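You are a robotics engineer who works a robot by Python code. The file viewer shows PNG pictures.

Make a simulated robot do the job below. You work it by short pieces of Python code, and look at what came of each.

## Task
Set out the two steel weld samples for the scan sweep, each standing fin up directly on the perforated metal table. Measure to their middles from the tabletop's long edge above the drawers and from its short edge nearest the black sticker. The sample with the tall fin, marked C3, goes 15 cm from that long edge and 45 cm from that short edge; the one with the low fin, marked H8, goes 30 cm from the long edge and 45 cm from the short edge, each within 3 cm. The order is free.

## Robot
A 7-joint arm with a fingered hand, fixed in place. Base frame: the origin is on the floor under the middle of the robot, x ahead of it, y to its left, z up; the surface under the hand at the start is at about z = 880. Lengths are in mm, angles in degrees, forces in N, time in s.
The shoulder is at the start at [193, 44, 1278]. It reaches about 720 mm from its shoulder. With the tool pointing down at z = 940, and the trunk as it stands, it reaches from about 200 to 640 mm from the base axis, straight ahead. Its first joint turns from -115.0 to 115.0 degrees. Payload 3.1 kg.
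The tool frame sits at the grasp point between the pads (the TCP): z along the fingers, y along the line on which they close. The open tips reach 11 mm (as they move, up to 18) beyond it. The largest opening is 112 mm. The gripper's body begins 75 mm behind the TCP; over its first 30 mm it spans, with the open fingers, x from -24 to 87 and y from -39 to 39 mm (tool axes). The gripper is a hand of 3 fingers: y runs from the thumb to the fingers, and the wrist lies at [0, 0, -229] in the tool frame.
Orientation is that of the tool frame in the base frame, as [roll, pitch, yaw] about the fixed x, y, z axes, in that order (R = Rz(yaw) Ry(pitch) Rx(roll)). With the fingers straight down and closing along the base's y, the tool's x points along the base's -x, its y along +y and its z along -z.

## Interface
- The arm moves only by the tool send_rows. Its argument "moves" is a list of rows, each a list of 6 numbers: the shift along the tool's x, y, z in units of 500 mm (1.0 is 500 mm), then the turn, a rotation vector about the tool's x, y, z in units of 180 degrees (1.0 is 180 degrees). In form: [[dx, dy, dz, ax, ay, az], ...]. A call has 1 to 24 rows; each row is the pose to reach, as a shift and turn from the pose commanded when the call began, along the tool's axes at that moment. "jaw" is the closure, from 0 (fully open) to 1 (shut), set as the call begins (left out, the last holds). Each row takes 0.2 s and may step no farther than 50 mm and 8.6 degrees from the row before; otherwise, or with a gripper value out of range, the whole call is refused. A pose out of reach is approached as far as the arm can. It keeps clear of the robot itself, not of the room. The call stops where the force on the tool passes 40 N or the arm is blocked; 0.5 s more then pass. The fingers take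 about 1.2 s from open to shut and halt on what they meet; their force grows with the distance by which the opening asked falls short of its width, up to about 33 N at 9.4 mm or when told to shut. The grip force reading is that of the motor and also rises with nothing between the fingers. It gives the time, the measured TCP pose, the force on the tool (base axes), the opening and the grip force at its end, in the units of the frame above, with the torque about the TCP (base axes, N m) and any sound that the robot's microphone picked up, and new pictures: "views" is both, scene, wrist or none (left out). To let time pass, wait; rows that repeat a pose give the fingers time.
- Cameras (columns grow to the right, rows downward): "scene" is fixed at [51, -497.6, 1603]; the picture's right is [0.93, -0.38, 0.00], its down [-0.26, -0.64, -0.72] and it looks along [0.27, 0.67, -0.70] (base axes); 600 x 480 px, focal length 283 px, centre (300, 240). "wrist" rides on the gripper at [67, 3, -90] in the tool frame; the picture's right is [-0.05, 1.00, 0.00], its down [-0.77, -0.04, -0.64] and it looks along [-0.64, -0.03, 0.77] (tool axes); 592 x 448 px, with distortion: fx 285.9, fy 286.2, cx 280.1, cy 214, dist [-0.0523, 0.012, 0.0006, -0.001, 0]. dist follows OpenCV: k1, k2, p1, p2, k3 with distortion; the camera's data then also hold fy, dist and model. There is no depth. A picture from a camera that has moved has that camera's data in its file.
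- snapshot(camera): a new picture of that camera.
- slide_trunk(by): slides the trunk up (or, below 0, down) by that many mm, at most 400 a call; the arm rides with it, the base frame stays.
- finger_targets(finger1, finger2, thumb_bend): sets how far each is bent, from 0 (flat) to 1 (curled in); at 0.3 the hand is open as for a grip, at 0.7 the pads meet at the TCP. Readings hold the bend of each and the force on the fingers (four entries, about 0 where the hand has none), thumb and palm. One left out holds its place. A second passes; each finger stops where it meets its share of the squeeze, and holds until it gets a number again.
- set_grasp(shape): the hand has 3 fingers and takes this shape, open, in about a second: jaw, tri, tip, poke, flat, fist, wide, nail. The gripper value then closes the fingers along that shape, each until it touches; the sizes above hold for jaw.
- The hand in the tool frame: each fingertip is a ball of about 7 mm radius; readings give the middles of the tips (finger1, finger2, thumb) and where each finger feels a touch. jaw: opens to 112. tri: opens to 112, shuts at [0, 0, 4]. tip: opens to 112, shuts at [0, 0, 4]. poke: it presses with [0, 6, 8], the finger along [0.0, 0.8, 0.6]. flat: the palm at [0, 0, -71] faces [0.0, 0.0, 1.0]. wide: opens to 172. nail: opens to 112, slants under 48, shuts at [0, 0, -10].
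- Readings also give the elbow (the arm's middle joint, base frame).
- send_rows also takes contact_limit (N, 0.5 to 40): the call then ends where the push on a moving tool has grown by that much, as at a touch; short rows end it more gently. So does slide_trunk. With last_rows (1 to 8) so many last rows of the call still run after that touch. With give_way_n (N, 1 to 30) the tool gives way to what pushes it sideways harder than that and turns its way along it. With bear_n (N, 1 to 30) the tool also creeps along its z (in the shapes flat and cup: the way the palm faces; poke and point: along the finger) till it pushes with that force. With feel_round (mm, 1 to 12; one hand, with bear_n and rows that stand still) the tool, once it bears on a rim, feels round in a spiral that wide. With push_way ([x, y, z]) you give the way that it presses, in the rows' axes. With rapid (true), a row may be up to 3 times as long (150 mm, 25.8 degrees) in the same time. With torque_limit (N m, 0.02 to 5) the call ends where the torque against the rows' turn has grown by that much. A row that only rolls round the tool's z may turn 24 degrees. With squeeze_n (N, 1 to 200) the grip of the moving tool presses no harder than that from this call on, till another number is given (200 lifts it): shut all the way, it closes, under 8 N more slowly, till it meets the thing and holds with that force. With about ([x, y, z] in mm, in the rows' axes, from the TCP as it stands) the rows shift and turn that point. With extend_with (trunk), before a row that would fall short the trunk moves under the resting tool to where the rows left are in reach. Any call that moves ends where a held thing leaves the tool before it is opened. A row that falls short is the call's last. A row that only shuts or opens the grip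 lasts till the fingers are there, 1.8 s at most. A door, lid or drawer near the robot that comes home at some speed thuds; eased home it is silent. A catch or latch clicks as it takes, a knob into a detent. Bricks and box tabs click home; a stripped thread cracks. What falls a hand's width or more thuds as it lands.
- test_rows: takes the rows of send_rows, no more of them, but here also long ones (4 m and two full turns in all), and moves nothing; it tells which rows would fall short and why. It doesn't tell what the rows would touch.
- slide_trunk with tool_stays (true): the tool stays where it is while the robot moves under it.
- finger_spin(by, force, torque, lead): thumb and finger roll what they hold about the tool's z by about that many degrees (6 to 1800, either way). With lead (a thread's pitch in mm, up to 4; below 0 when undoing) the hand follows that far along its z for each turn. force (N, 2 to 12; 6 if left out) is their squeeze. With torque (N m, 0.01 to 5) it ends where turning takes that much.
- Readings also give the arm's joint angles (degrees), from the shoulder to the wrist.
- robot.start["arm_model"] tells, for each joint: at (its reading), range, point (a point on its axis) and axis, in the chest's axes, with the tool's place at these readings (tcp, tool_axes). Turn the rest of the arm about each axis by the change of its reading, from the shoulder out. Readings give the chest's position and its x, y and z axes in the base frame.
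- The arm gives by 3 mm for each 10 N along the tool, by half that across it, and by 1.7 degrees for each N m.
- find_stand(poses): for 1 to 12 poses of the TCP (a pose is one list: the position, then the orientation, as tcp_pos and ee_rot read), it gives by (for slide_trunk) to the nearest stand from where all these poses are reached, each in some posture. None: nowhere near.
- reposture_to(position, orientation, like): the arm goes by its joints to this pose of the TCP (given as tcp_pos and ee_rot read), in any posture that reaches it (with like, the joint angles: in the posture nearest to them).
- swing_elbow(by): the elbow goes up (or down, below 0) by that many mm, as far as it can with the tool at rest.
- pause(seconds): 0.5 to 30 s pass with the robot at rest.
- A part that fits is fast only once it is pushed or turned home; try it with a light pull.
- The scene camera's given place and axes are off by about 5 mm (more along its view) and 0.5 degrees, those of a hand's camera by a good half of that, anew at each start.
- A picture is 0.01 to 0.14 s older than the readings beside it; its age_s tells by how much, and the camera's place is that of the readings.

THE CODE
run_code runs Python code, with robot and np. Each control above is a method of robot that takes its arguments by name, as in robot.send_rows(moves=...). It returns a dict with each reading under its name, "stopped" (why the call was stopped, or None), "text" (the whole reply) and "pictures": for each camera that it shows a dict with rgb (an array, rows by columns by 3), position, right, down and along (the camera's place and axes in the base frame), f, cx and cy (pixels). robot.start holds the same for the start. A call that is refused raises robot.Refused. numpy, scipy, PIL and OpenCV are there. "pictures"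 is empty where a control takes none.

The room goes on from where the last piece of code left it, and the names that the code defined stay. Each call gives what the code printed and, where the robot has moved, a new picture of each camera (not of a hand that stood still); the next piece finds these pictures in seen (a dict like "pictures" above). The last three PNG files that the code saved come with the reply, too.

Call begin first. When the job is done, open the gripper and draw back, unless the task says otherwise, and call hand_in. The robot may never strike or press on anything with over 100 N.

Request:
begin()

```text
The code runs in /workdir/runs/start0.
t: 0.0
tcp_pos: [396.2, 315.6, 1215.6]
ee_rot: [-179.9, -0.1, 180.0]
force: [0.6, -0.1, 0.2]
wrist_torque: [0.0, -0.04, 0.01]
width: 111.7
grasp_force: 0.1
shape: jaw
bend: [0.3, 0.3, 0.3]
finger forces: [0.1, 0.0, 0.1, 0.0, 0.0, 0.0]
fingertips: [[9.9, 63.1, 4.9], [-9.8, 62.3, 5.6], [-0.1, -63.1, 3.6]]
joint angles: [-18.0, -35.2, 20.9, 92.9, 0.0, 66.1, -36.8]
elbow: [262.3, 138.6, 1505.6]
trunk travel left (down, up): [-875.0, 115.0]
chest position: [0.7, 3.3, 1296.6]
chest axes: [[1.0, -0.0002, -0.0013], [0.0002, 1.0, -0.0025], [0.0013, 0.0025, 1.0]]
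at 0 s; pictures: scene, wrist
```

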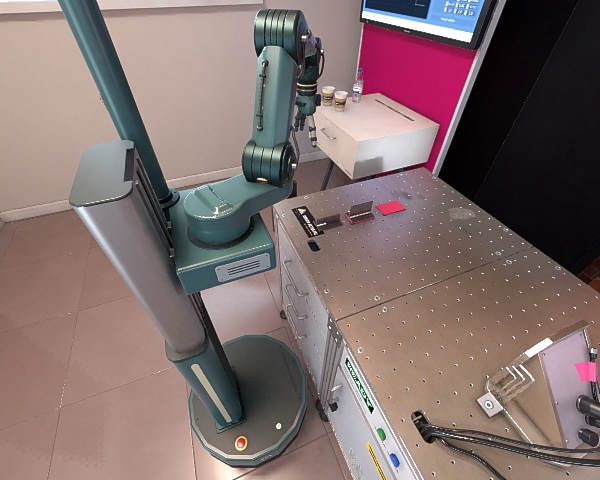

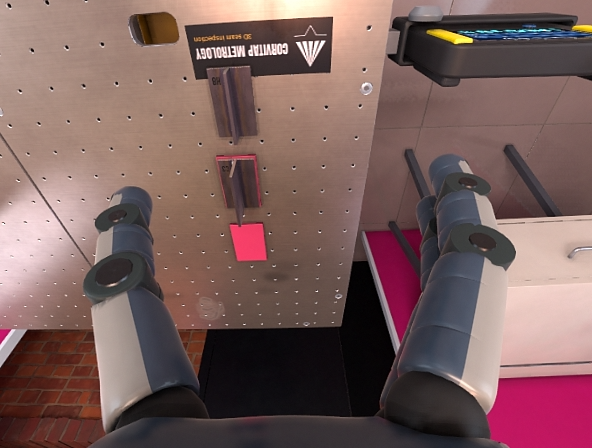

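```python
from PIL import Image
import cv2, json
print(robot.start.keys())
for k,v in robot.start['pictures'].items():
    print(k,{a:b for a,b in v.items() if a!='rgb'})
print(robot.start['arm_model'])
P0=robot.start['pictures']
def up(im,name,box=None,s=3):
    I=Image.fromarray(im)
    if box: I=I.crop(box)
    I=I.resize((I.width*s,I.height*s),Image.BICUBIC); I.save(name)
up(P0['scene']['rgb'],'a.png',(250,140,600,400),4)
up(P0['wrist']['rgb'],'b.png',(100,0,420,340),4)
```

```text
dict_keys(['stopped', 'text', 't', 'tcp_pos', 'ee_rot', 'force', 'wrist_torque', 'width', 'grasp_force', 'shape', 'bend', 'finger forces', 'fingertips', 'joint angles', 'elbow', 'trunk travel left (down, up)', 'chest position', 'chest axes', 'pictures', 'arm_model'])
scene {'position': array([  51. , -497.6, 1603. ]), 'right': array([ 0.9256, -0.3786,  0.    ]), 'down': array([-0.2632, -0.6434, -0.7188]), 'along': array([ 0.2722,  0.6653, -0.6952]), 'f': 282.8, 'cx': 300.0, 'cy': 240.0, 'age_s': 0.096}
wrist {'position': array([ 329.3,  319.4, 1303.6]), 'right': array([ 0.0457,  0.999 , -0.0019]), 'down': array([ 0.7712, -0.0342,  0.6357]), 'along': array([ 0.635 , -0.0304, -0.772 ]), 'f': 285.9, 'cx': 280.1, 'cy': 214.0, 'fy': 286.2, 'dist': array([-0.0523,  0.012 ,  0.0006, -0.001 ,  0.    ]), 'model': 'radial', 'age_s': 0.029}
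{'at': [-17.95, -35.22, 20.9, 92.91, 0.04, 66.12, -36.83], 'range': [[-112.0, 112.0], [-135.0, 135.0], [-18.0, 155.0], [2.0, 147.0], [-164.0, 164.0], [-115.0, 115.0], [-172.0, 172.0]], 'point': [[58.5, -3.0, -99.8], [191.6, 40.0, -19.5], [191.6, 39.9, 0.5], [260.4, 131.6, 208.8], [308.3, 195.7, 210.3], [393.1, 309.0, 148.3], [393.2, 309.2, 78.3]], 'axis': [[0.0013, 0.0025, -1.0], [0.0013, 0.0025, -1.0], [-0.8005, 0.5994, 0.0005], [-0.8005, 0.5994, 0.0005], [0.5489, 0.7333, -0.4012], [-0.8003, 0.5996, 0.0011], [0.0015, 0.0039, -1.0]], 'slides': [False, False, False, False, False, False, False], 'tcp': [393.5, 309.8, -80.4], 'tool_axes': [[-1.0, 0.0002, -0.0015], [0.0002, 1.0, 0.0039], [0.0015, 0.0039, -1.0]]}
at 0 s; pictures: a.png, b.png
```

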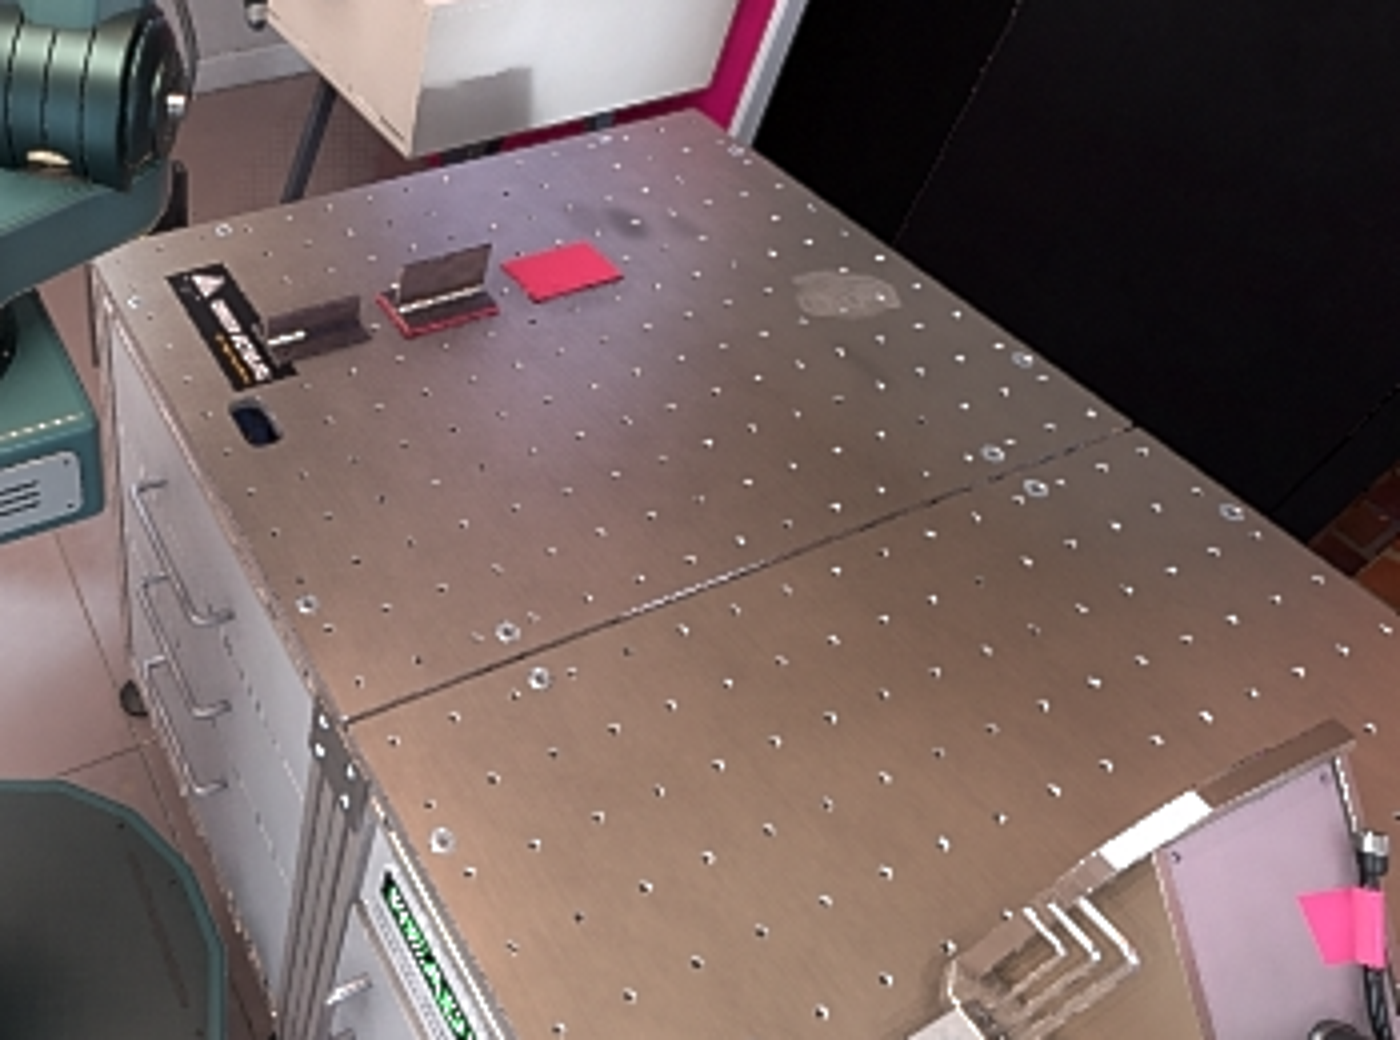

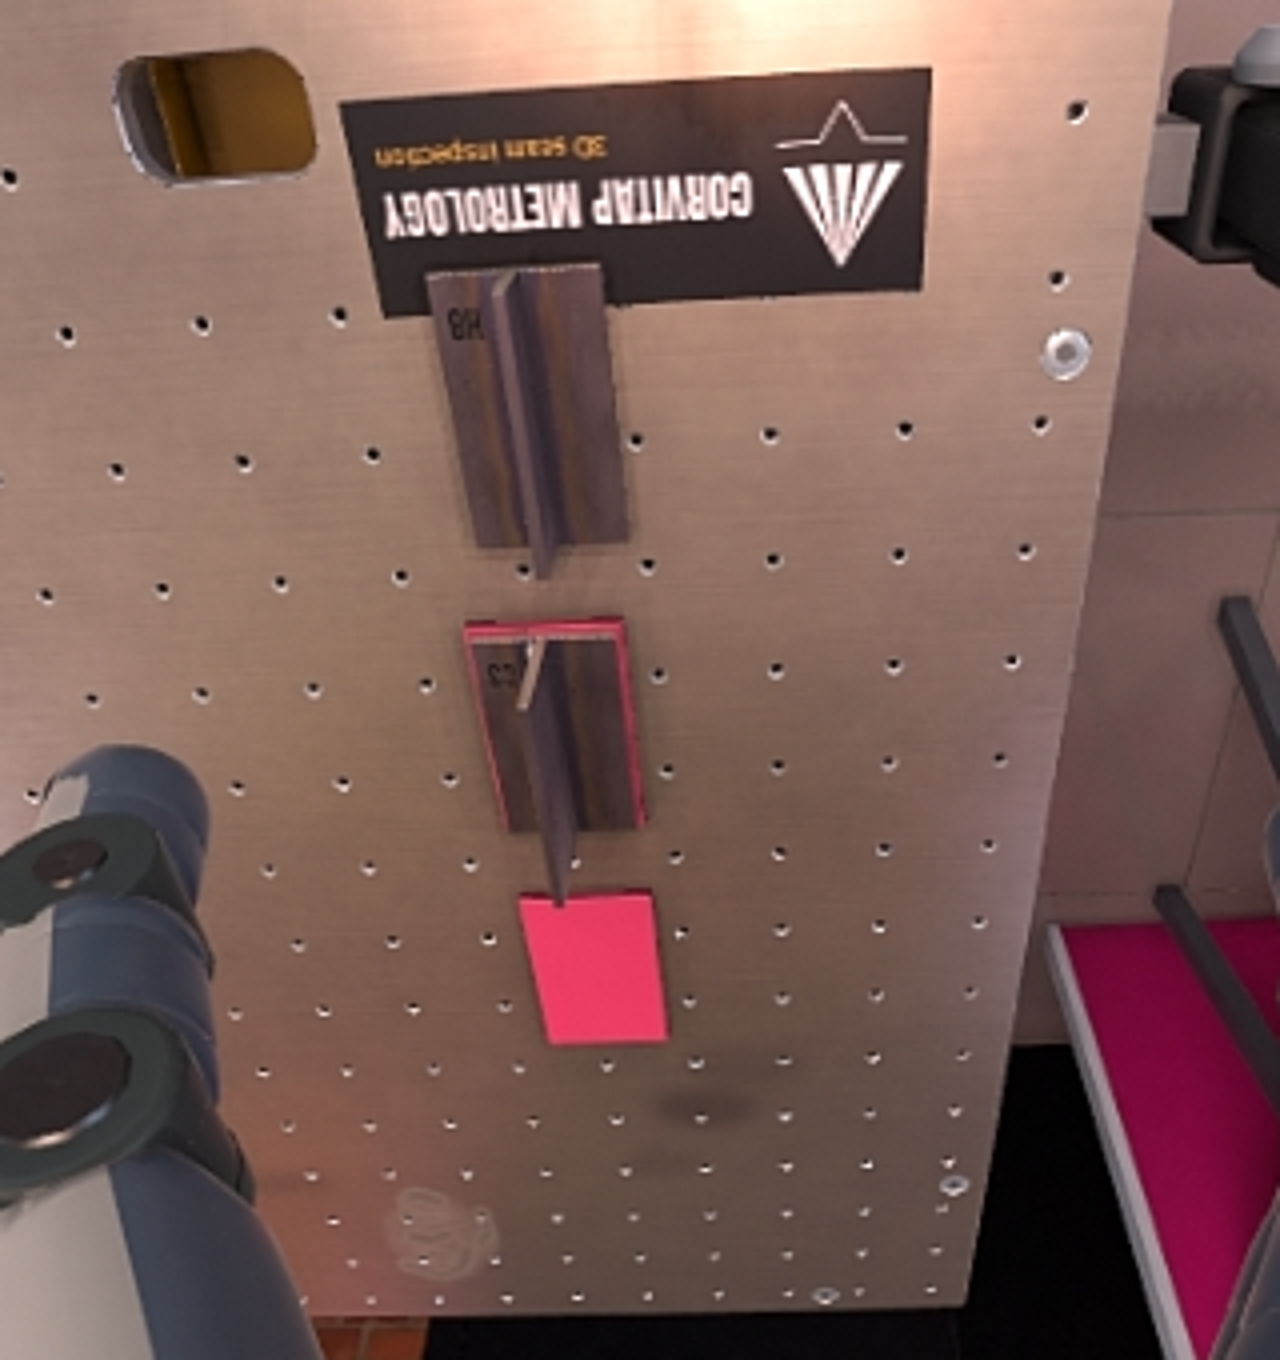

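```python
from scipy.spatial.transform import Rotation as Rot
def ray(c,u,v):
    if 'dist' in c:
        K=np.array([[c['f'],0,c['cx']],[0,c['fy'],c['cy']],[0,0,1.]])
        p=cv2.undistortPoints(np.array([[[u,v]]],float),K,np.array(c['dist']))[0,0]
    else: p=[(u-c['cx'])/c['f'],(v-c['cy'])/c['f']]
    d=np.array(c['along'])+p[0]*np.array(c['right'])+p[1]*np.array(c['down'])
    return d/np.linalg.norm(d)
def bp(c,u,v,z=880):
    d=ray(c,u,v); o=np.array(c['position']); return o+d*(z-o[2])/d[2]
def proj(c,P):
    P=np.atleast_2d(P)-np.array(c['position'])
    X=np.stack([P@np.array(c['right']),P@np.array(c['down']),P@np.array(c['along'])],1)
    x=X[:,0]/X[:,2]; y=X[:,1]/X[:,2]
    if 'dist' in c:
        k1,k2,p1,p2,k3=c['dist']; r2=x*x+y*y; s=1+k1*r2+k2*r2*r2+k3*r2**3
        xd=x*s+2*p1*x*y+p2*(r2+2*x*x); yd=y*s+p1*(r2+2*y*y)+2*p2*x*y
        return np.stack([c['f']*xd+c['cx'],c['fy']*yd+c['cy']],1)
    return np.stack([c['f']*x+c['cx'],c['f']*y+c['cy']],1)
def tri(obs):
    A=np.zeros((3,3));b=np.zeros(3)
    for c,u,v in obs:
        d=ray(c,u,v);M=np.eye(3)-np.outer(d,d);A+=M;b+=M@np.array(c['position'])
    p=np.linalg.solve(A,b)
    return p,[np.round(proj(c,p)[0]-[u,v],1) for c,u,v in obs]
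def ortho(c,x0,x1,y0,y1,z=880,s=2):
    # picture: up = +x, left = +y
    xs=np.arange(x1,x0,-1/s); ys=np.arange(y1,y0,-1/s)
    X,Y=np.meshgrid(xs,ys,indexing='ij')
    uv=proj(c,np.stack([X.ravel(),Y.ravel(),np.full(X.size,z)],1)).reshape(X.shape+(2,)).astype(np.float32)
    return cv2.remap(c['rgb'],uv[...,0],uv[...,1],cv2.INTER_CUBIC)
S=P0['scene'];W=P0['wrist']
sc=lambda u,v:(250+(u+.5)/4-.5,140+(v+.5)/4-.5)
wr=lambda u,v:(100+(u+.5)/4-.5,(v+.5)/4-.5)
np.set_printoptions(precision=1,suppress=True)
for n,a,b in [('far corner',(695,110),(966,1305)),('bolt',(224,230),(1066,353)),('pink1',(503,266),(652,895)),('pink2',(586,242),(667,1038)),('pink3',(624,275),(550,1043)),('pink4',(535,301),(521,898)),('st',(166,274),(931,68)),('st2',(236,391),(340,102))]:
    print(n,tri([(S,*sc(*a)),(W,*wr(*b))]),bp(S,*sc(*a)),bp(W,*wr(*b)))
for a in [(90,262),(345,720),(510,1035),(1135,428)]: print(a,bp(S,*sc(*a)))
for a in [(1170,10),(1100,510),(1040,920)]: print(a,bp(W,*wr(*a)))
for a in [(428,274),(601,264),(629,540),(478,547),(472,640),(615,635),(638,828),(508,832)]: print(a,bp(W,*wr(*a)))
Image.fromarray(ortho(S,200,1100,-400,600,s=1)).save('a.png')
Image.fromarray(ortho(W,200,1100,-400,600,s=1)).save('b.png')
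```

```text
far corner (array([1124.1,  463.2,  867.1]), [array([0., 0.]), array([0., 0.])]) [1105.5  446.5  880. ] [1100.4  458.9  880. ]
bolt (array([455.1, 435.3, 878.9]), [array([-0.8,  0.2]), array([-0.9,  2.8])]) [458.6 433.9 880. ] [451.  435.8 880. ]
pink1 (array([705.5, 266.6, 876.3]), [array([-0.3,  0.3]), array([0. , 0.8])]) [704.4 263.8 880. ] [700.1 267.2 880. ]
pink2 (array([809.6, 266.3, 878.5]), [array([-0.3,  0.3]), array([0.1, 0.8])]) [810.6 266.2 880. ] [805.2 266.6 880. ]
pink3 (array([808.9, 201.1, 880.5]), [array([-0.3,  0.4]), array([0.1, 0.9])]) [812.2 203.1 880. ] [806.6 201.3 880. ]
pink4 (array([701.1, 201.8, 879.4]), [array([-0.2,  0.2]), array([0. , 0.5])]) [702.  201.9 880. ] [699.2 202.2 880. ]
st (array([366.4, 380.5, 884.6]), [array([-0.9,  0.1]), array([-1.1,  3.6])]) [372.2 384.9 880. ] [363.  382.4 880. ]
st2 (array([366. , 195.5, 880.1]), [array([-0.8,  0.1]), array([-0.1,  2.6])]) [369.  195.2 880. ] [363.3 196.4 880. ]
(90, 262) [305.4 434.5 880. ]
(345, 720) [ 305.1 -146.3  880. ]
(510, 1035) [ 299.5 -364.7  880. ]
(1135, 428) [1096.7 -154.6  880. ]
(1170, 10) [350.1 454.5 880. ]
(1100, 510) [510.2 457.  880. ]
(1040, 920) [725.5 461.2 880. ]
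(428, 274) [415.2 214.2 880. ]
(601, 264) [415.2 273.7 880. ]
(629, 540) [515.2 273.7 880. ]
(478, 547) [515.2 213.9 880. ]
(472, 640) [556.  204.1 880. ]
(615, 635) [556.5 263.9 880. ]
(638, 828) [658.1 264.1 880. ]
(508, 832) [657.7 202.6 880. ]
at 0 s; pictures: a.png, b.png
```

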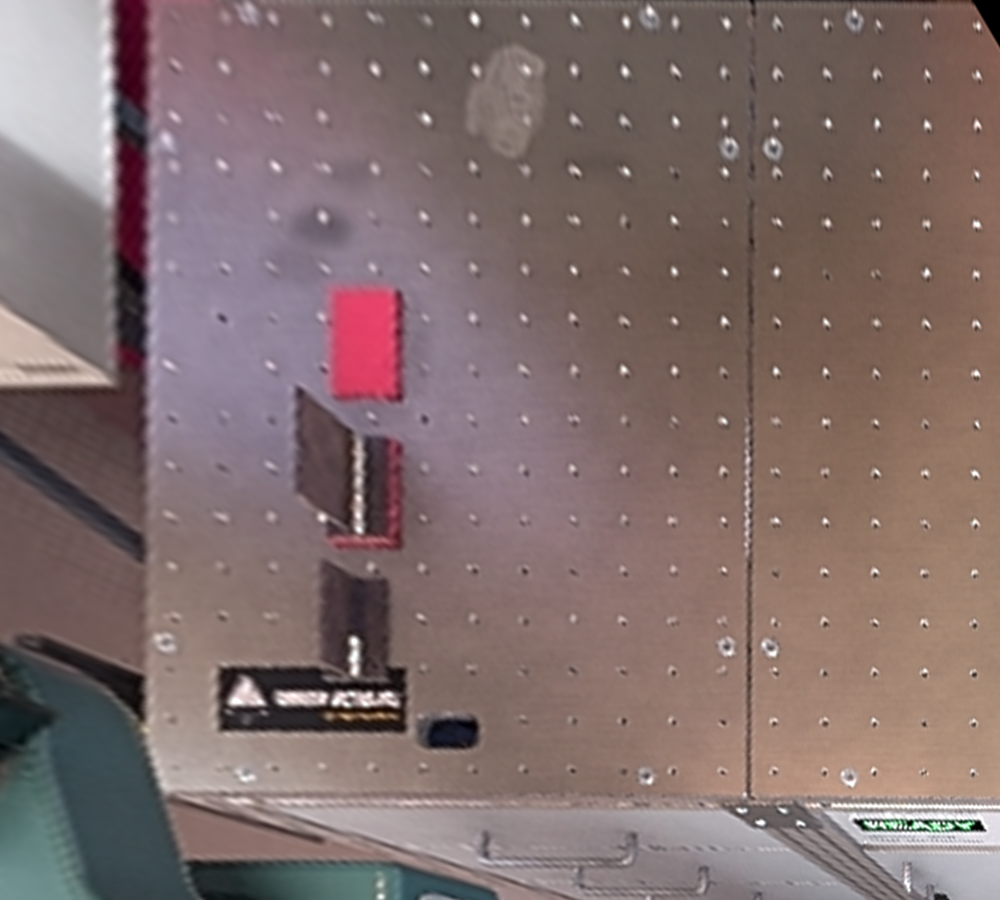

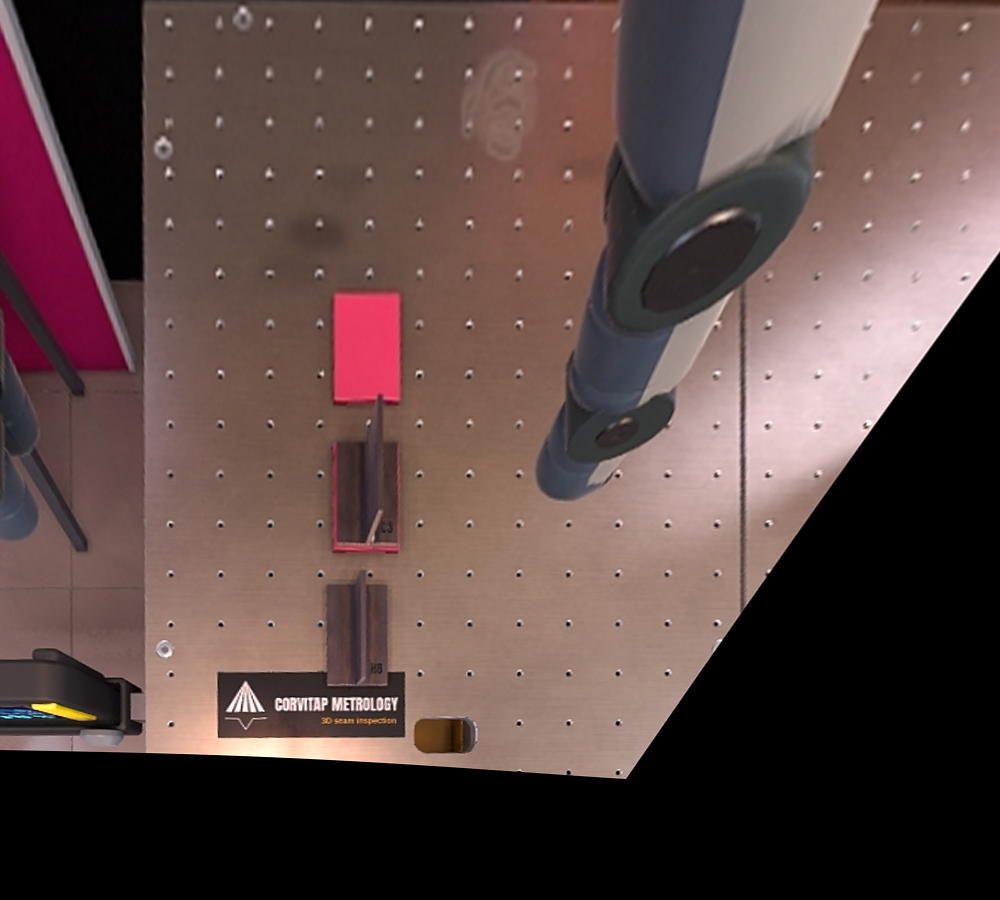

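```python
last=robot.start
def Rm(e): return Rot.from_euler('xyz',e,degrees=True)
DOWN=[180,0,180]
def mkrows(pts,step=35,astep=6,cur=None):
    cur=cur or last
    p0=np.array(cur['tcp_pos'],float);R0=Rm(cur['ee_rot'])
    rows=[];p=p0;R=R0
    for q,e in pts:
        q=np.array(q,float);Q=Rm(e)
        rv=(R.inv()*Q).as_rotvec()
        n=max(1,int(np.ceil(max(np.linalg.norm(q-p)/step,np.degrees(np.linalg.norm(rv))/astep))))
        for i in range(1,n+1):
            pi=p+(q-p)*i/n;Ri=R*Rot.from_rotvec(rv*i/n)
            rows.append(list(R0.inv().apply(pi-p0)/500)+list((R0.inv()*Ri).as_rotvec()/np.pi))
        p=q;R=Q
    return [[float(x) for x in r] for r in rows]
def show(r):
    print({k:r.get(k) for k in ['stopped','tcp_pos','ee_rot','force','wrist_torque','width','grasp_force','joint angles','elbow']})
def go(q,e=DOWN,step=35,astep=6,**kw):
    global last
    last=robot.send_rows(moves=mkrows([(q,e)],step,astep),**kw); show(last); return last
for ps in [[[464,244,900]+DOWN],[[605,234,920]+DOWN],[[451,5,915]+DOWN],[[601,5,900]+DOWN],[[464,244,900]+DOWN,[605,234,920]+DOWN,[451,5,915]+DOWN,[601,5,900]+DOWN,[605,234,1020]+DOWN,[451,5,1020]+DOWN]]:
    print(robot.find_stand(poses=ps)['text'])
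print(robot.test_rows(moves=mkrows([([464,244,1050],DOWN),([464,244,900],DOWN),([605,234,920],DOWN),([601,5,900],DOWN),([451,5,900],DOWN)],step=60))['text'])
```

```text
by: 0.0
by: -100.0
by: 0.0
by: -100.0
by: -100.0
would fall short: row 10 (row 10: the arm can't take that pose from this posture; short by 11.0 mm and 0.0 degrees; another posture of the arm reaches the last pose; with extend_with the robot looks for a place from which the rows are in reach)
fingertips at the last pose, as now bent (base frame): [[441.0, 67.0, 895.0], [461.0, 67.0, 895.0], [451.0, -58.0, 896.0]]
at 0 s; pictures: scene, wrist
```

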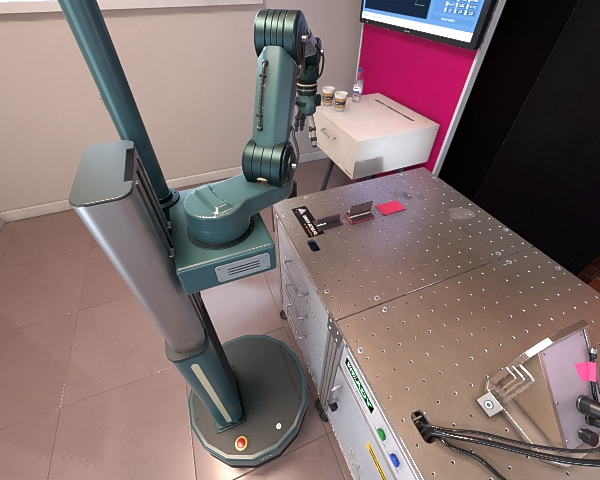

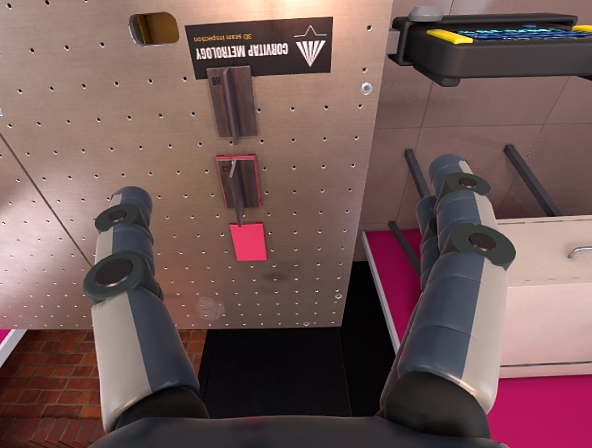

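```python
go([396,244,1215])
last=robot.slide_trunk(by=-100); show(last)
r=go([380,244,1080],views='both')
W1=r['pictures']['wrist']
up(W1['rgb'],'a.png',s=2)
Image.fromarray(ortho(W1,250,750,-100,500,s=2)).save('b.png')
```

```text
{'stopped': None, 'tcp_pos': [394.7, 243.1, 1214.8], 'ee_rot': [180.0, 0.0, 180.0], 'force': [-0.3, 0.3, 0.4], 'wrist_torque': [-0.01, 0.0, -0.01], 'width': 111.7, 'grasp_force': 0.1, 'joint angles': [-9.4, -38.6, 10.6, 107.7, 0.1, 61.6, -42.0], 'elbow': [252.9, 79.9, 1522.5]}
{'stopped': None, 'tcp_pos': [394.8, 241.8, 1115.3], 'ee_rot': [180.0, 0.0, 180.0], 'force': [-0.6, 0.4, 0.5], 'wrist_torque': [-0.01, -0.02, 0.02], 'width': 111.7, 'grasp_force': 0.0, 'joint angles': [-9.7, -38.3, 10.4, 107.8, 0.1, 61.7, -42.1], 'elbow': [249.6, 78.0, 1424.2]}
{'stopped': None, 'tcp_pos': [379.5, 246.1, 1079.7], 'ee_rot': [180.0, 0.0, 180.0], 'force': [-0.4, 0.5, 0.0], 'wrist_torque': [0.03, 0.03, 0.0], 'width': 111.7, 'grasp_force': 0.1, 'joint angles': [-9.9, -40.6, 12.2, 115.2, 0.0, 52.5, -39.5], 'elbow': [248.7, 86.4, 1421.8]}
at 4 s; pictures: scene, wrist, a.png, b.png
```

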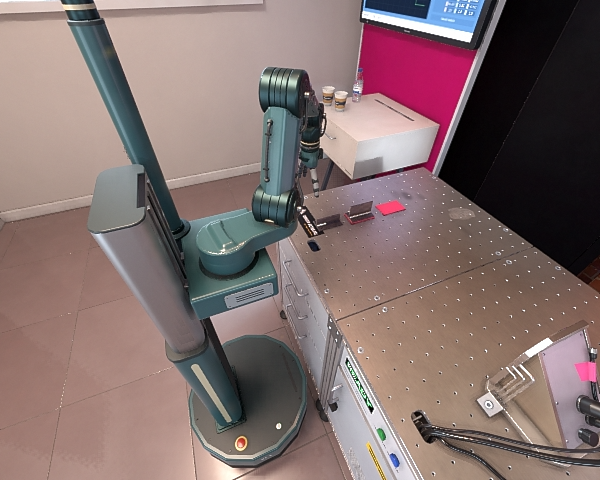

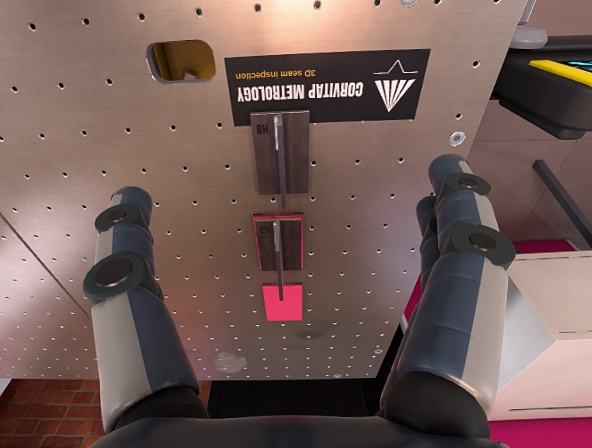

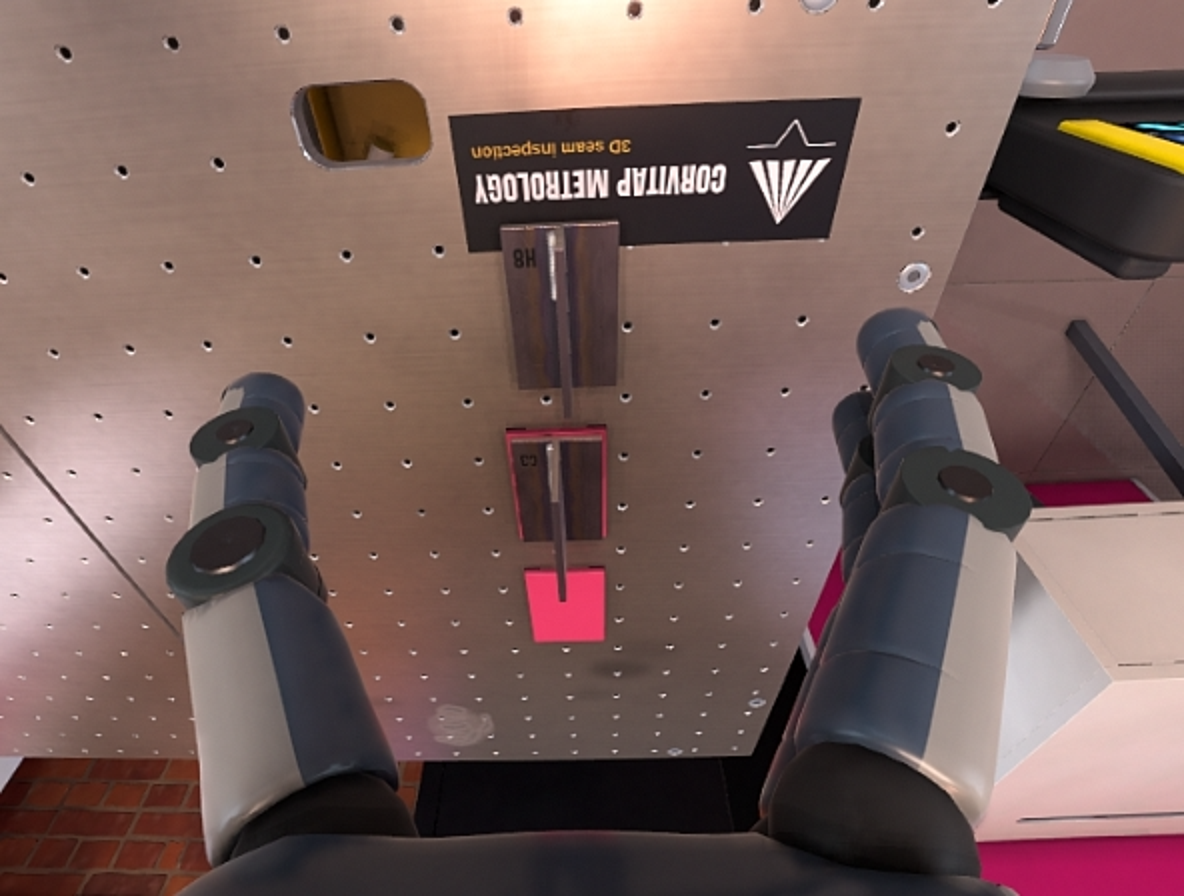

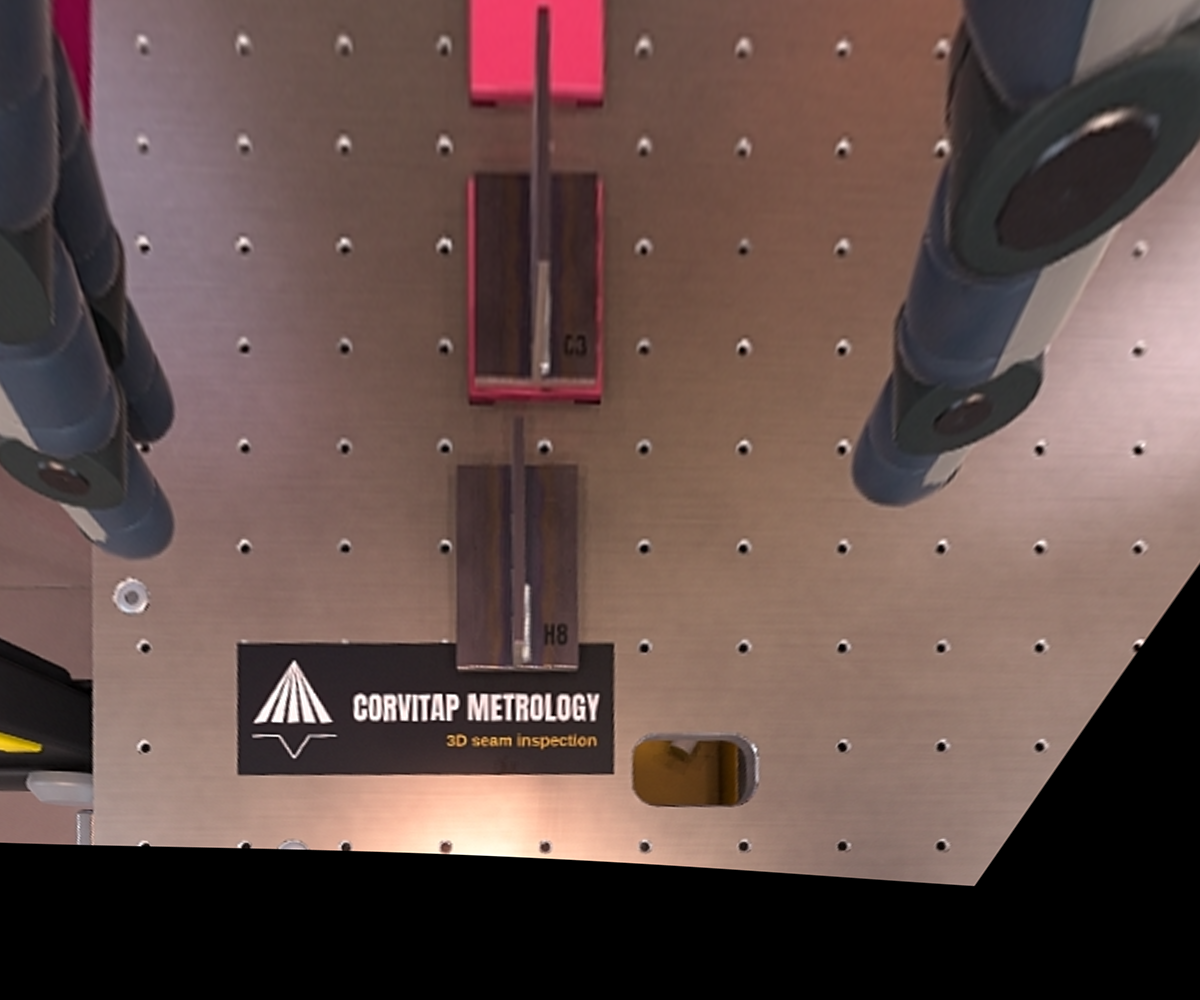

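```python
r=go([420,120,1030],views='both')
W2=r['pictures']['wrist']
up(W2['rgb'],'a.png',(280,40,520,340),4)
up(W1['rgb'],'b.png',(200,80,360,340),5)
```

```text
{'stopped': None, 'tcp_pos': [421.6, 118.7, 1029.4], 'ee_rot': [180.0, 0.0, 180.0], 'force': [0.7, -0.5, -0.8], 'wrist_torque': [-0.04, 0.0, 0.03], 'width': 111.7, 'grasp_force': 0.1, 'joint angles': [7.3, -38.6, 14.6, 127.3, 0.1, 38.0, -58.8], 'elbow': [275.3, 29.5, 1417.0]}
at 6 s; pictures: scene, wrist, a.png, b.png
```

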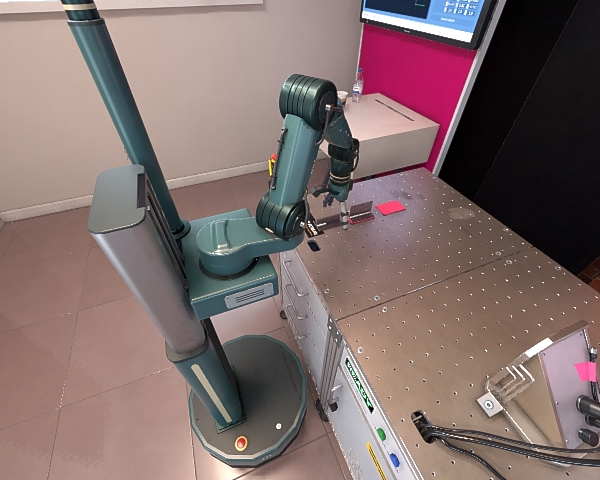

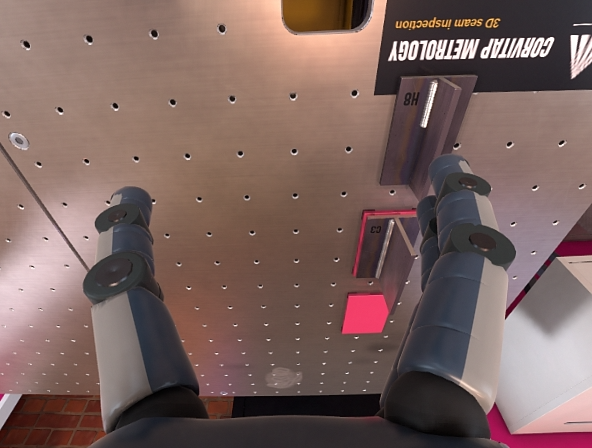

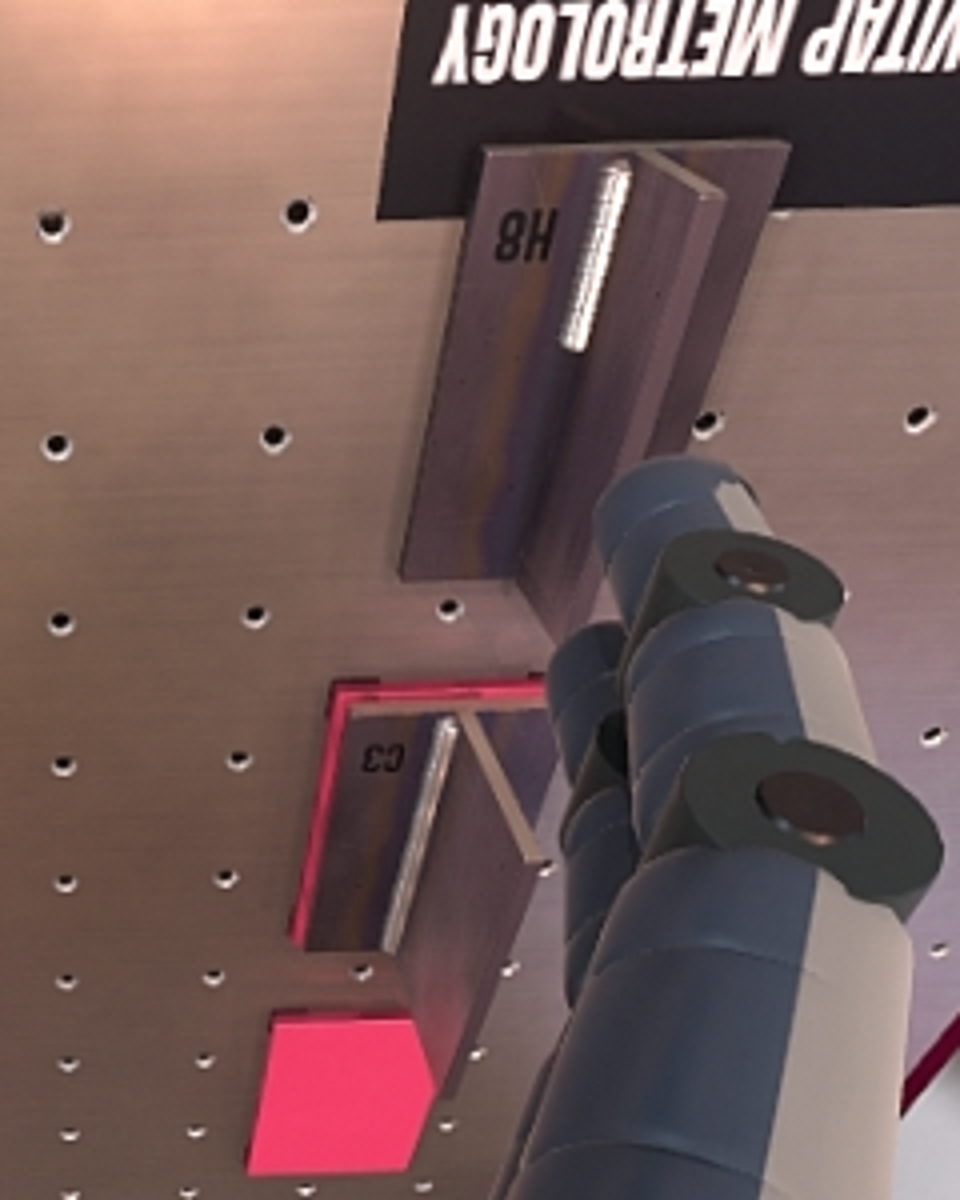

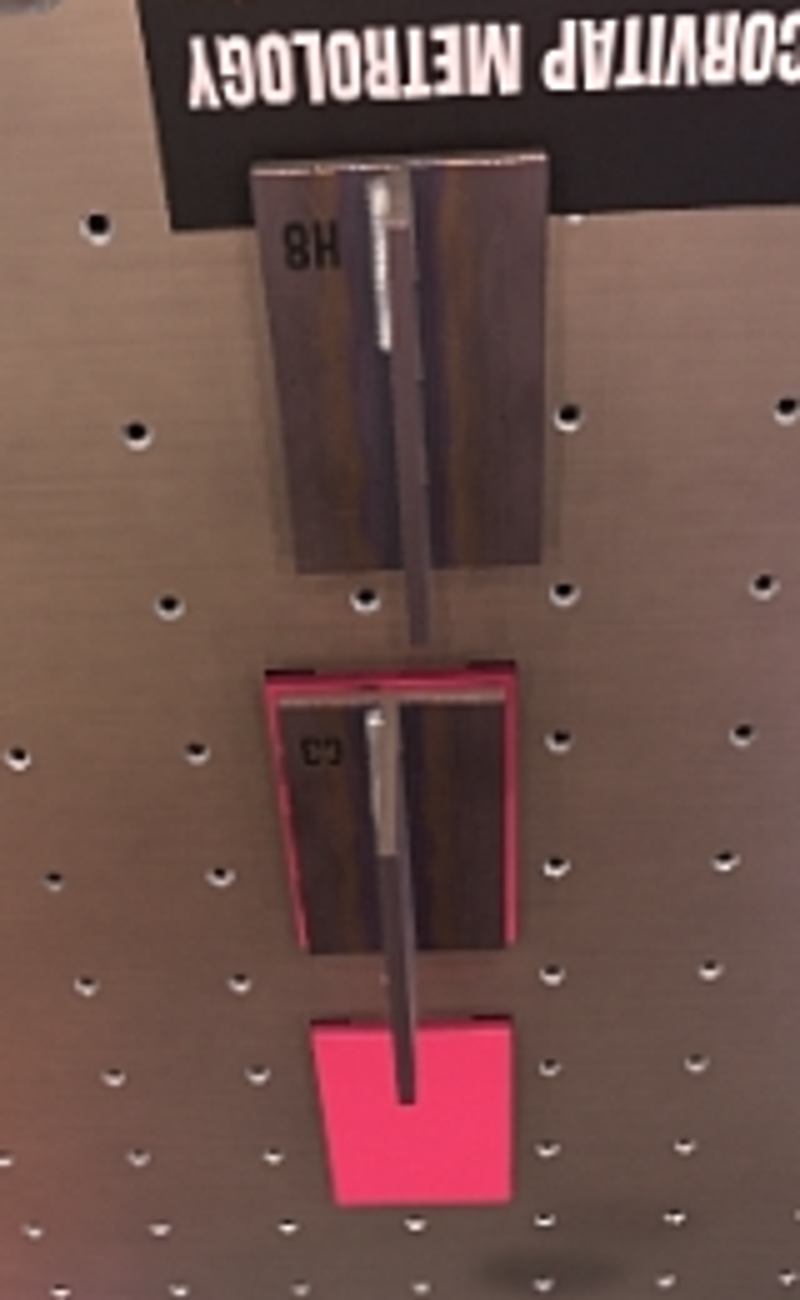

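```python
a2=lambda u,v:(280+(u+.5)/4-.5,40+(v+.5)/4-.5)
a1=lambda u,v:(200+(u+.5)/5-.5,80+(v+.5)/5-.5)
for n,a,b in [('H8 fin top near',(400,226),(712,196)),('H8 base near R',(252,174),(485,153)),('H8 base near L',(547,159),(791,147)),('H8 base far R',(297,573),(403,579)),
  ('C3 fin top near',(388,855),(535,862)),('C3 fin top far',(406,1104),(445,1098)),('C3 base near R',(280,707),(350,715)),('C3 base far R',(309,953),(305,950)),('hole',(97,226),(298,213)),('hole',(169,604),(255,614)),('sticker',(171,231),(377,218)),('pink',(336,1205),(248,1175))]:
    print(n,tri([(W1,*a1(*a)),(W2,*a2(*b))]))
print(bp(W1,*a1(419,645),912))
Image.fromarray(ortho(W2,250,750,-200,400,s=2)).save('b.png')
```

```text
H8 fin top near (array([415.7, 241.9, 914. ]), [array([-0. , -0.3]), array([0. , 0.4])])
H8 base near R (array([415.4, 212. , 884.1]), [array([-0.1, -0.3]), array([0. , 0.5])])
H8 base near L (array([415. , 271.4, 885.3]), [array([0. , 0.1]), array([ 0. , -0.1])])
H8 base far R (array([513.6, 212.2, 885.1]), [array([-0. , -0.2]), array([0. , 0.3])])
C3 fin top near (array([551.1, 232.8, 944.5]), [array([ 0., -0.]), array([0. , 0.1])])
C3 fin top far (array([649.5, 232.5, 944.4]), [array([ 0. , -0.1]), array([0. , 0.2])])
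C3 base near R (array([553.9, 204.2, 888.3]), [array([ 0., -0.]), array([0. , 0.1])])
C3 base far R (array([649.3, 203.4, 891.1]), [array([ 0. , -0.1]), array([0. , 0.1])])
hole (array([426.7, 177.8, 879.6]), [array([-0., -0.]), array([0. , 0.1])])
hole (array([526.6, 178. , 878.7]), [array([0. , 0.1]), array([ 0. , -0.1])])
sticker (array([427.7, 193.5, 881.5]), [array([-0. , -0.1]), array([0. , 0.2])])
pink (array([798.9, 200. , 887.7]), [array([ 0. , -0.1]), array([0. , 0.1])])
[516.3 241.5 912. ]
at 6 s; pictures: b.png
```

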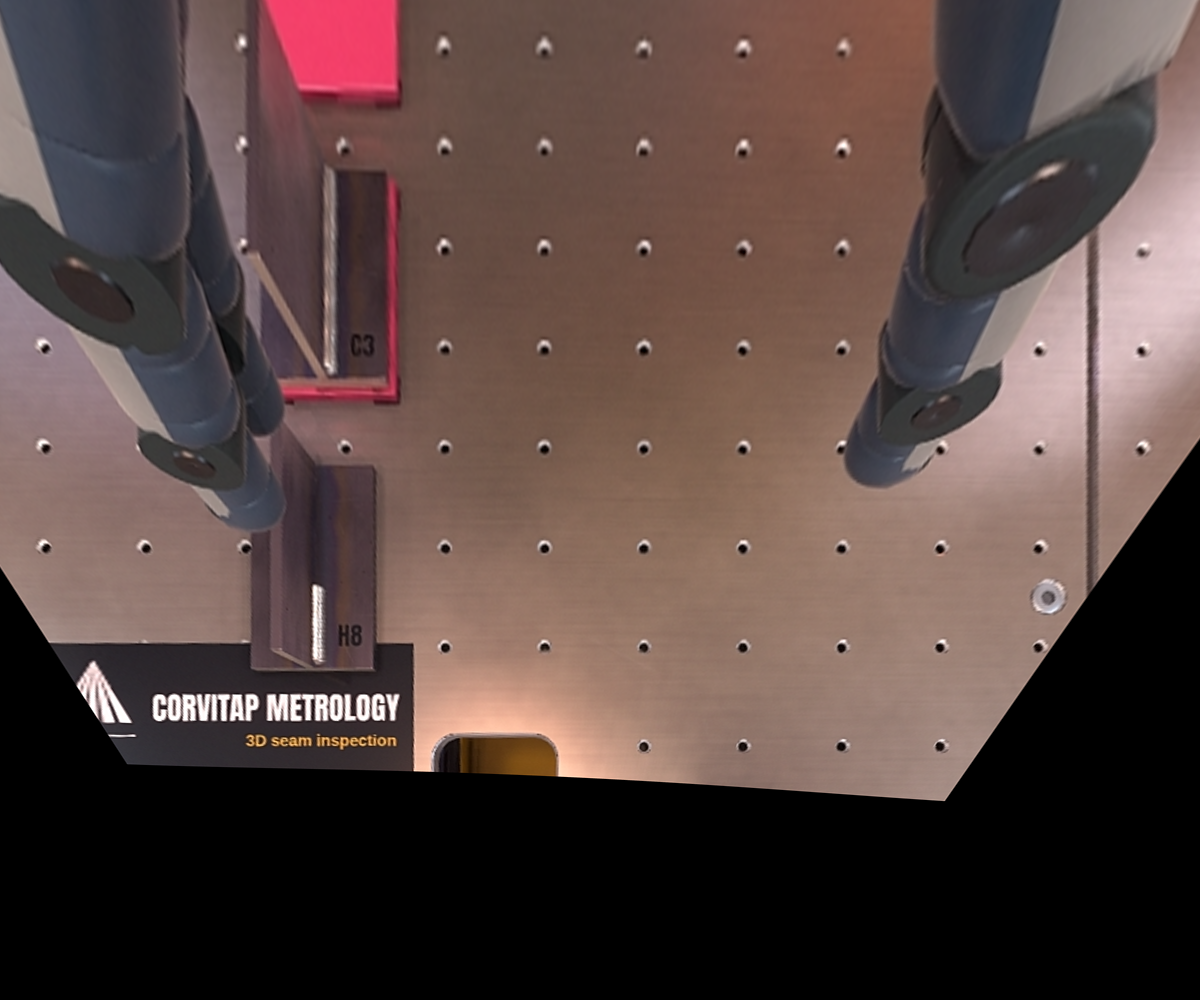

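```python
go([465,242,1010],jaw=0.55)
r=go([465,242,950],step=20,views='both')
print(r['fingertips'])
W3=r['pictures']['wrist']
def mark(c,pts,name,s=2,box=None):
    im=cv2.resize(c['rgb'],None,fx=s,fy=s,interpolation=cv2.INTER_CUBIC)
    for p in proj(c,np.array(pts,float)):
        cv2.drawMarker(im,(int((p[0]+.5)*s),int((p[1]+.5)*s)),(0,255,0),cv2.MARKER_CROSS,10,1)
    I=Image.fromarray(im)
    if box: I=I.crop([b*s for b in box])
    I.save(name)
mark(W3,[[415.5,241.9,914],[515,241.9,914],[465,241.9,914],[415.4,212,885],[415,271.4,885],[514,212,885],[514,271.4,885]],'a.png')
```

```text
{'stopped': None, 'tcp_pos': [464.9, 241.9, 1010.5], 'ee_rot': [-179.9, -0.2, 179.9], 'force': [-0.7, 0.7, 0.3], 'wrist_torque': [0.0, 0.0, 0.04], 'width': 62.2, 'grasp_force': 7.6, 'joint angles': [-7.3, -32.7, 33.8, 100.4, 0.1, 45.8, -50.0], 'elbow': [318.4, 120.1, 1374.5]}
{'stopped': None, 'tcp_pos': [465.8, 241.7, 949.5], 'ee_rot': [180.0, -0.1, 180.0], 'force': [0.0, -0.2, -0.2], 'wrist_torque': [-0.02, -0.02, -0.01], 'width': 49.0, 'grasp_force': 0.0, 'joint angles': [-7.2, -32.9, 43.5, 101.2, 0.1, 35.2, -50.0], 'elbow': [343.0, 138.8, 1346.2]}
[[10.7, 31.2, 4.6], [-9.0, 31.0, 4.8], [-0.4, -32.0, 3.3]]
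at 9 s; pictures: scene, wrist, a.png
```

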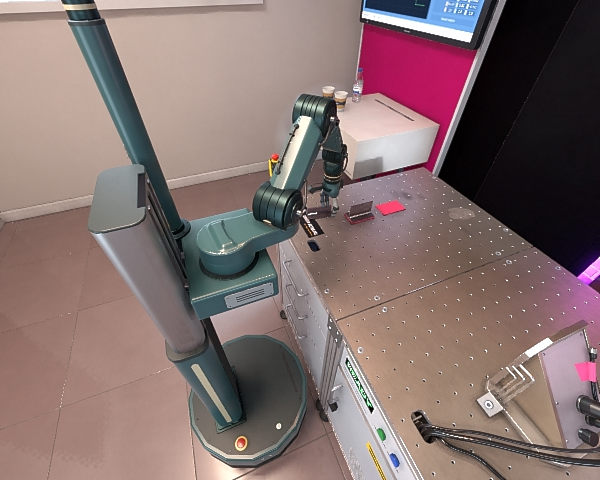

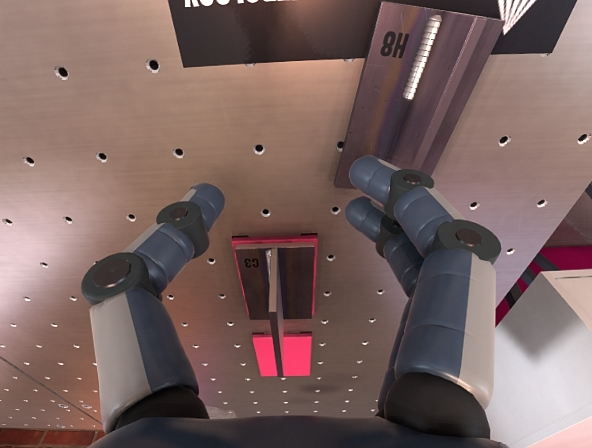

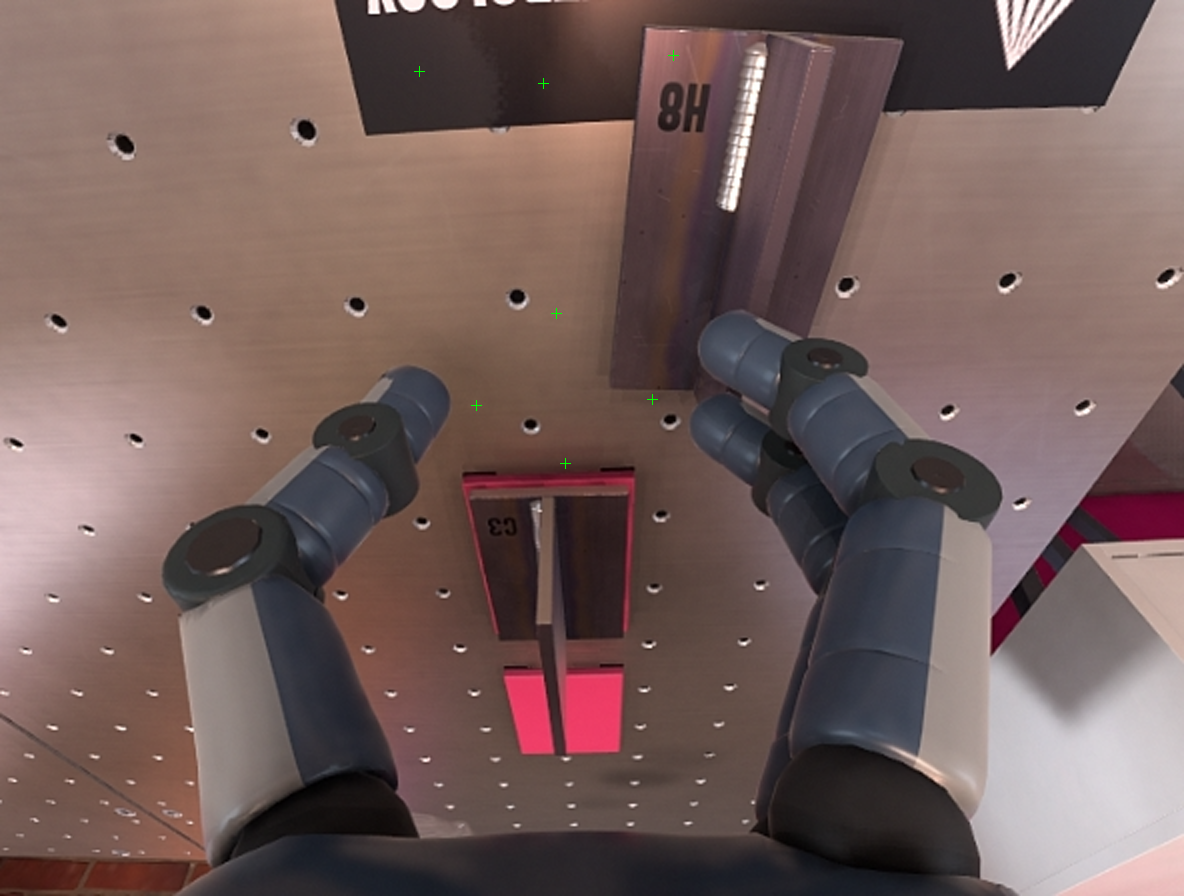

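```python
print(r['text'])
p=robot.pause(seconds=2); print(p['text'])
W4=robot.snapshot(camera='wrist')['pictures']['wrist']
S4=robot.snapshot(camera='scene')['pictures']['scene']
h=lambda u,v:((u+.5)/2-.5,(v+.5)/2-.5)
for a,z in [((645,28),885),((902,40),885),((611,387),885),((822,50),914)]: print(a,bp(W3,*h(*a),z))
Image.fromarray(np.hstack([ortho(W3,380,680,150,400,z=885,s=2),ortho(W4,380,680,150,400,z=885,s=2)])).save('a.png')
up(S4['rgb'],'b.png',s=2)
```

```text
t: 8.7
tcp_pos: [465.8, 241.7, 949.5]
ee_rot: [180.0, -0.1, 180.0]
force: [0.0, -0.2, -0.2]
wrist_torque: [-0.02, -0.02, -0.01]
width: 49.0
grasp_force: 0.0
shape: jaw
bend: [0.52, 0.52, 0.52]
finger forces: [0.0, 0.0, 0.0, 0.0, 0.0, 0.0]
fingertips: [[10.7, 31.2, 4.6], [-9.0, 31.0, 4.8], [-0.4, -32.0, 3.3]]
joint angles: [-7.2, -32.9, 43.5, 101.2, 0.1, 35.2, -50.0]
elbow: [343.0, 138.8, 1346.2]
joints allow a turn about the tool's z of: [240.0, -120.0]
trunk travel left (down, up): [-775.0, 215.0]
chest position: [2.2, 2.6, 1197.9]
chest axes: [[1.0, 0.0, -0.0018], [0.0, 1.0, -0.0023], [0.0018, 0.0023, 1.0]]
t: 10.9
tcp_pos: [465.5, 242.0, 949.9]
ee_rot: [180.0, 0.0, 180.0]
force: [0.4, -0.3, 0.6]
mean force: [-0.14, 0.02, -0.03]
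wrist_torque: [0.01, 0.01, 0.0]
width: 49.0
grasp_force: 0.0
shape: jaw
bend: [0.52, 0.52, 0.52]
finger forces: [0.0, 0.1, 0.0, 0.0, 0.0, 0.0]
fingertips: [[10.7, 31.2, 4.6], [-9.0, 31.0, 4.8], [-0.4, -32.0, 3.3]]
joint angles: [-7.2, -32.9, 43.4, 101.3, 0.1, 35.2, -50.0]
elbow: [342.1, 138.0, 1346.5]
trunk travel left (down, up): [-775.0, 215.0]
chest position: [1.8, 2.2, 1198.8]
chest axes: [[1.0, 0.0, -0.0017], [0.0, 1.0, -0.0022], [0.0017, 0.0022, 1.0]]
(645, 28) [409.4 264.7 885. ]
(902, 40) [413.4 324.2 885. ]
(611, 387) [508.5 257.6 885. ]
(822, 50) [411.9 294.8 914. ]
at 11 s; pictures: scene, wrist, a.png, b.png
```

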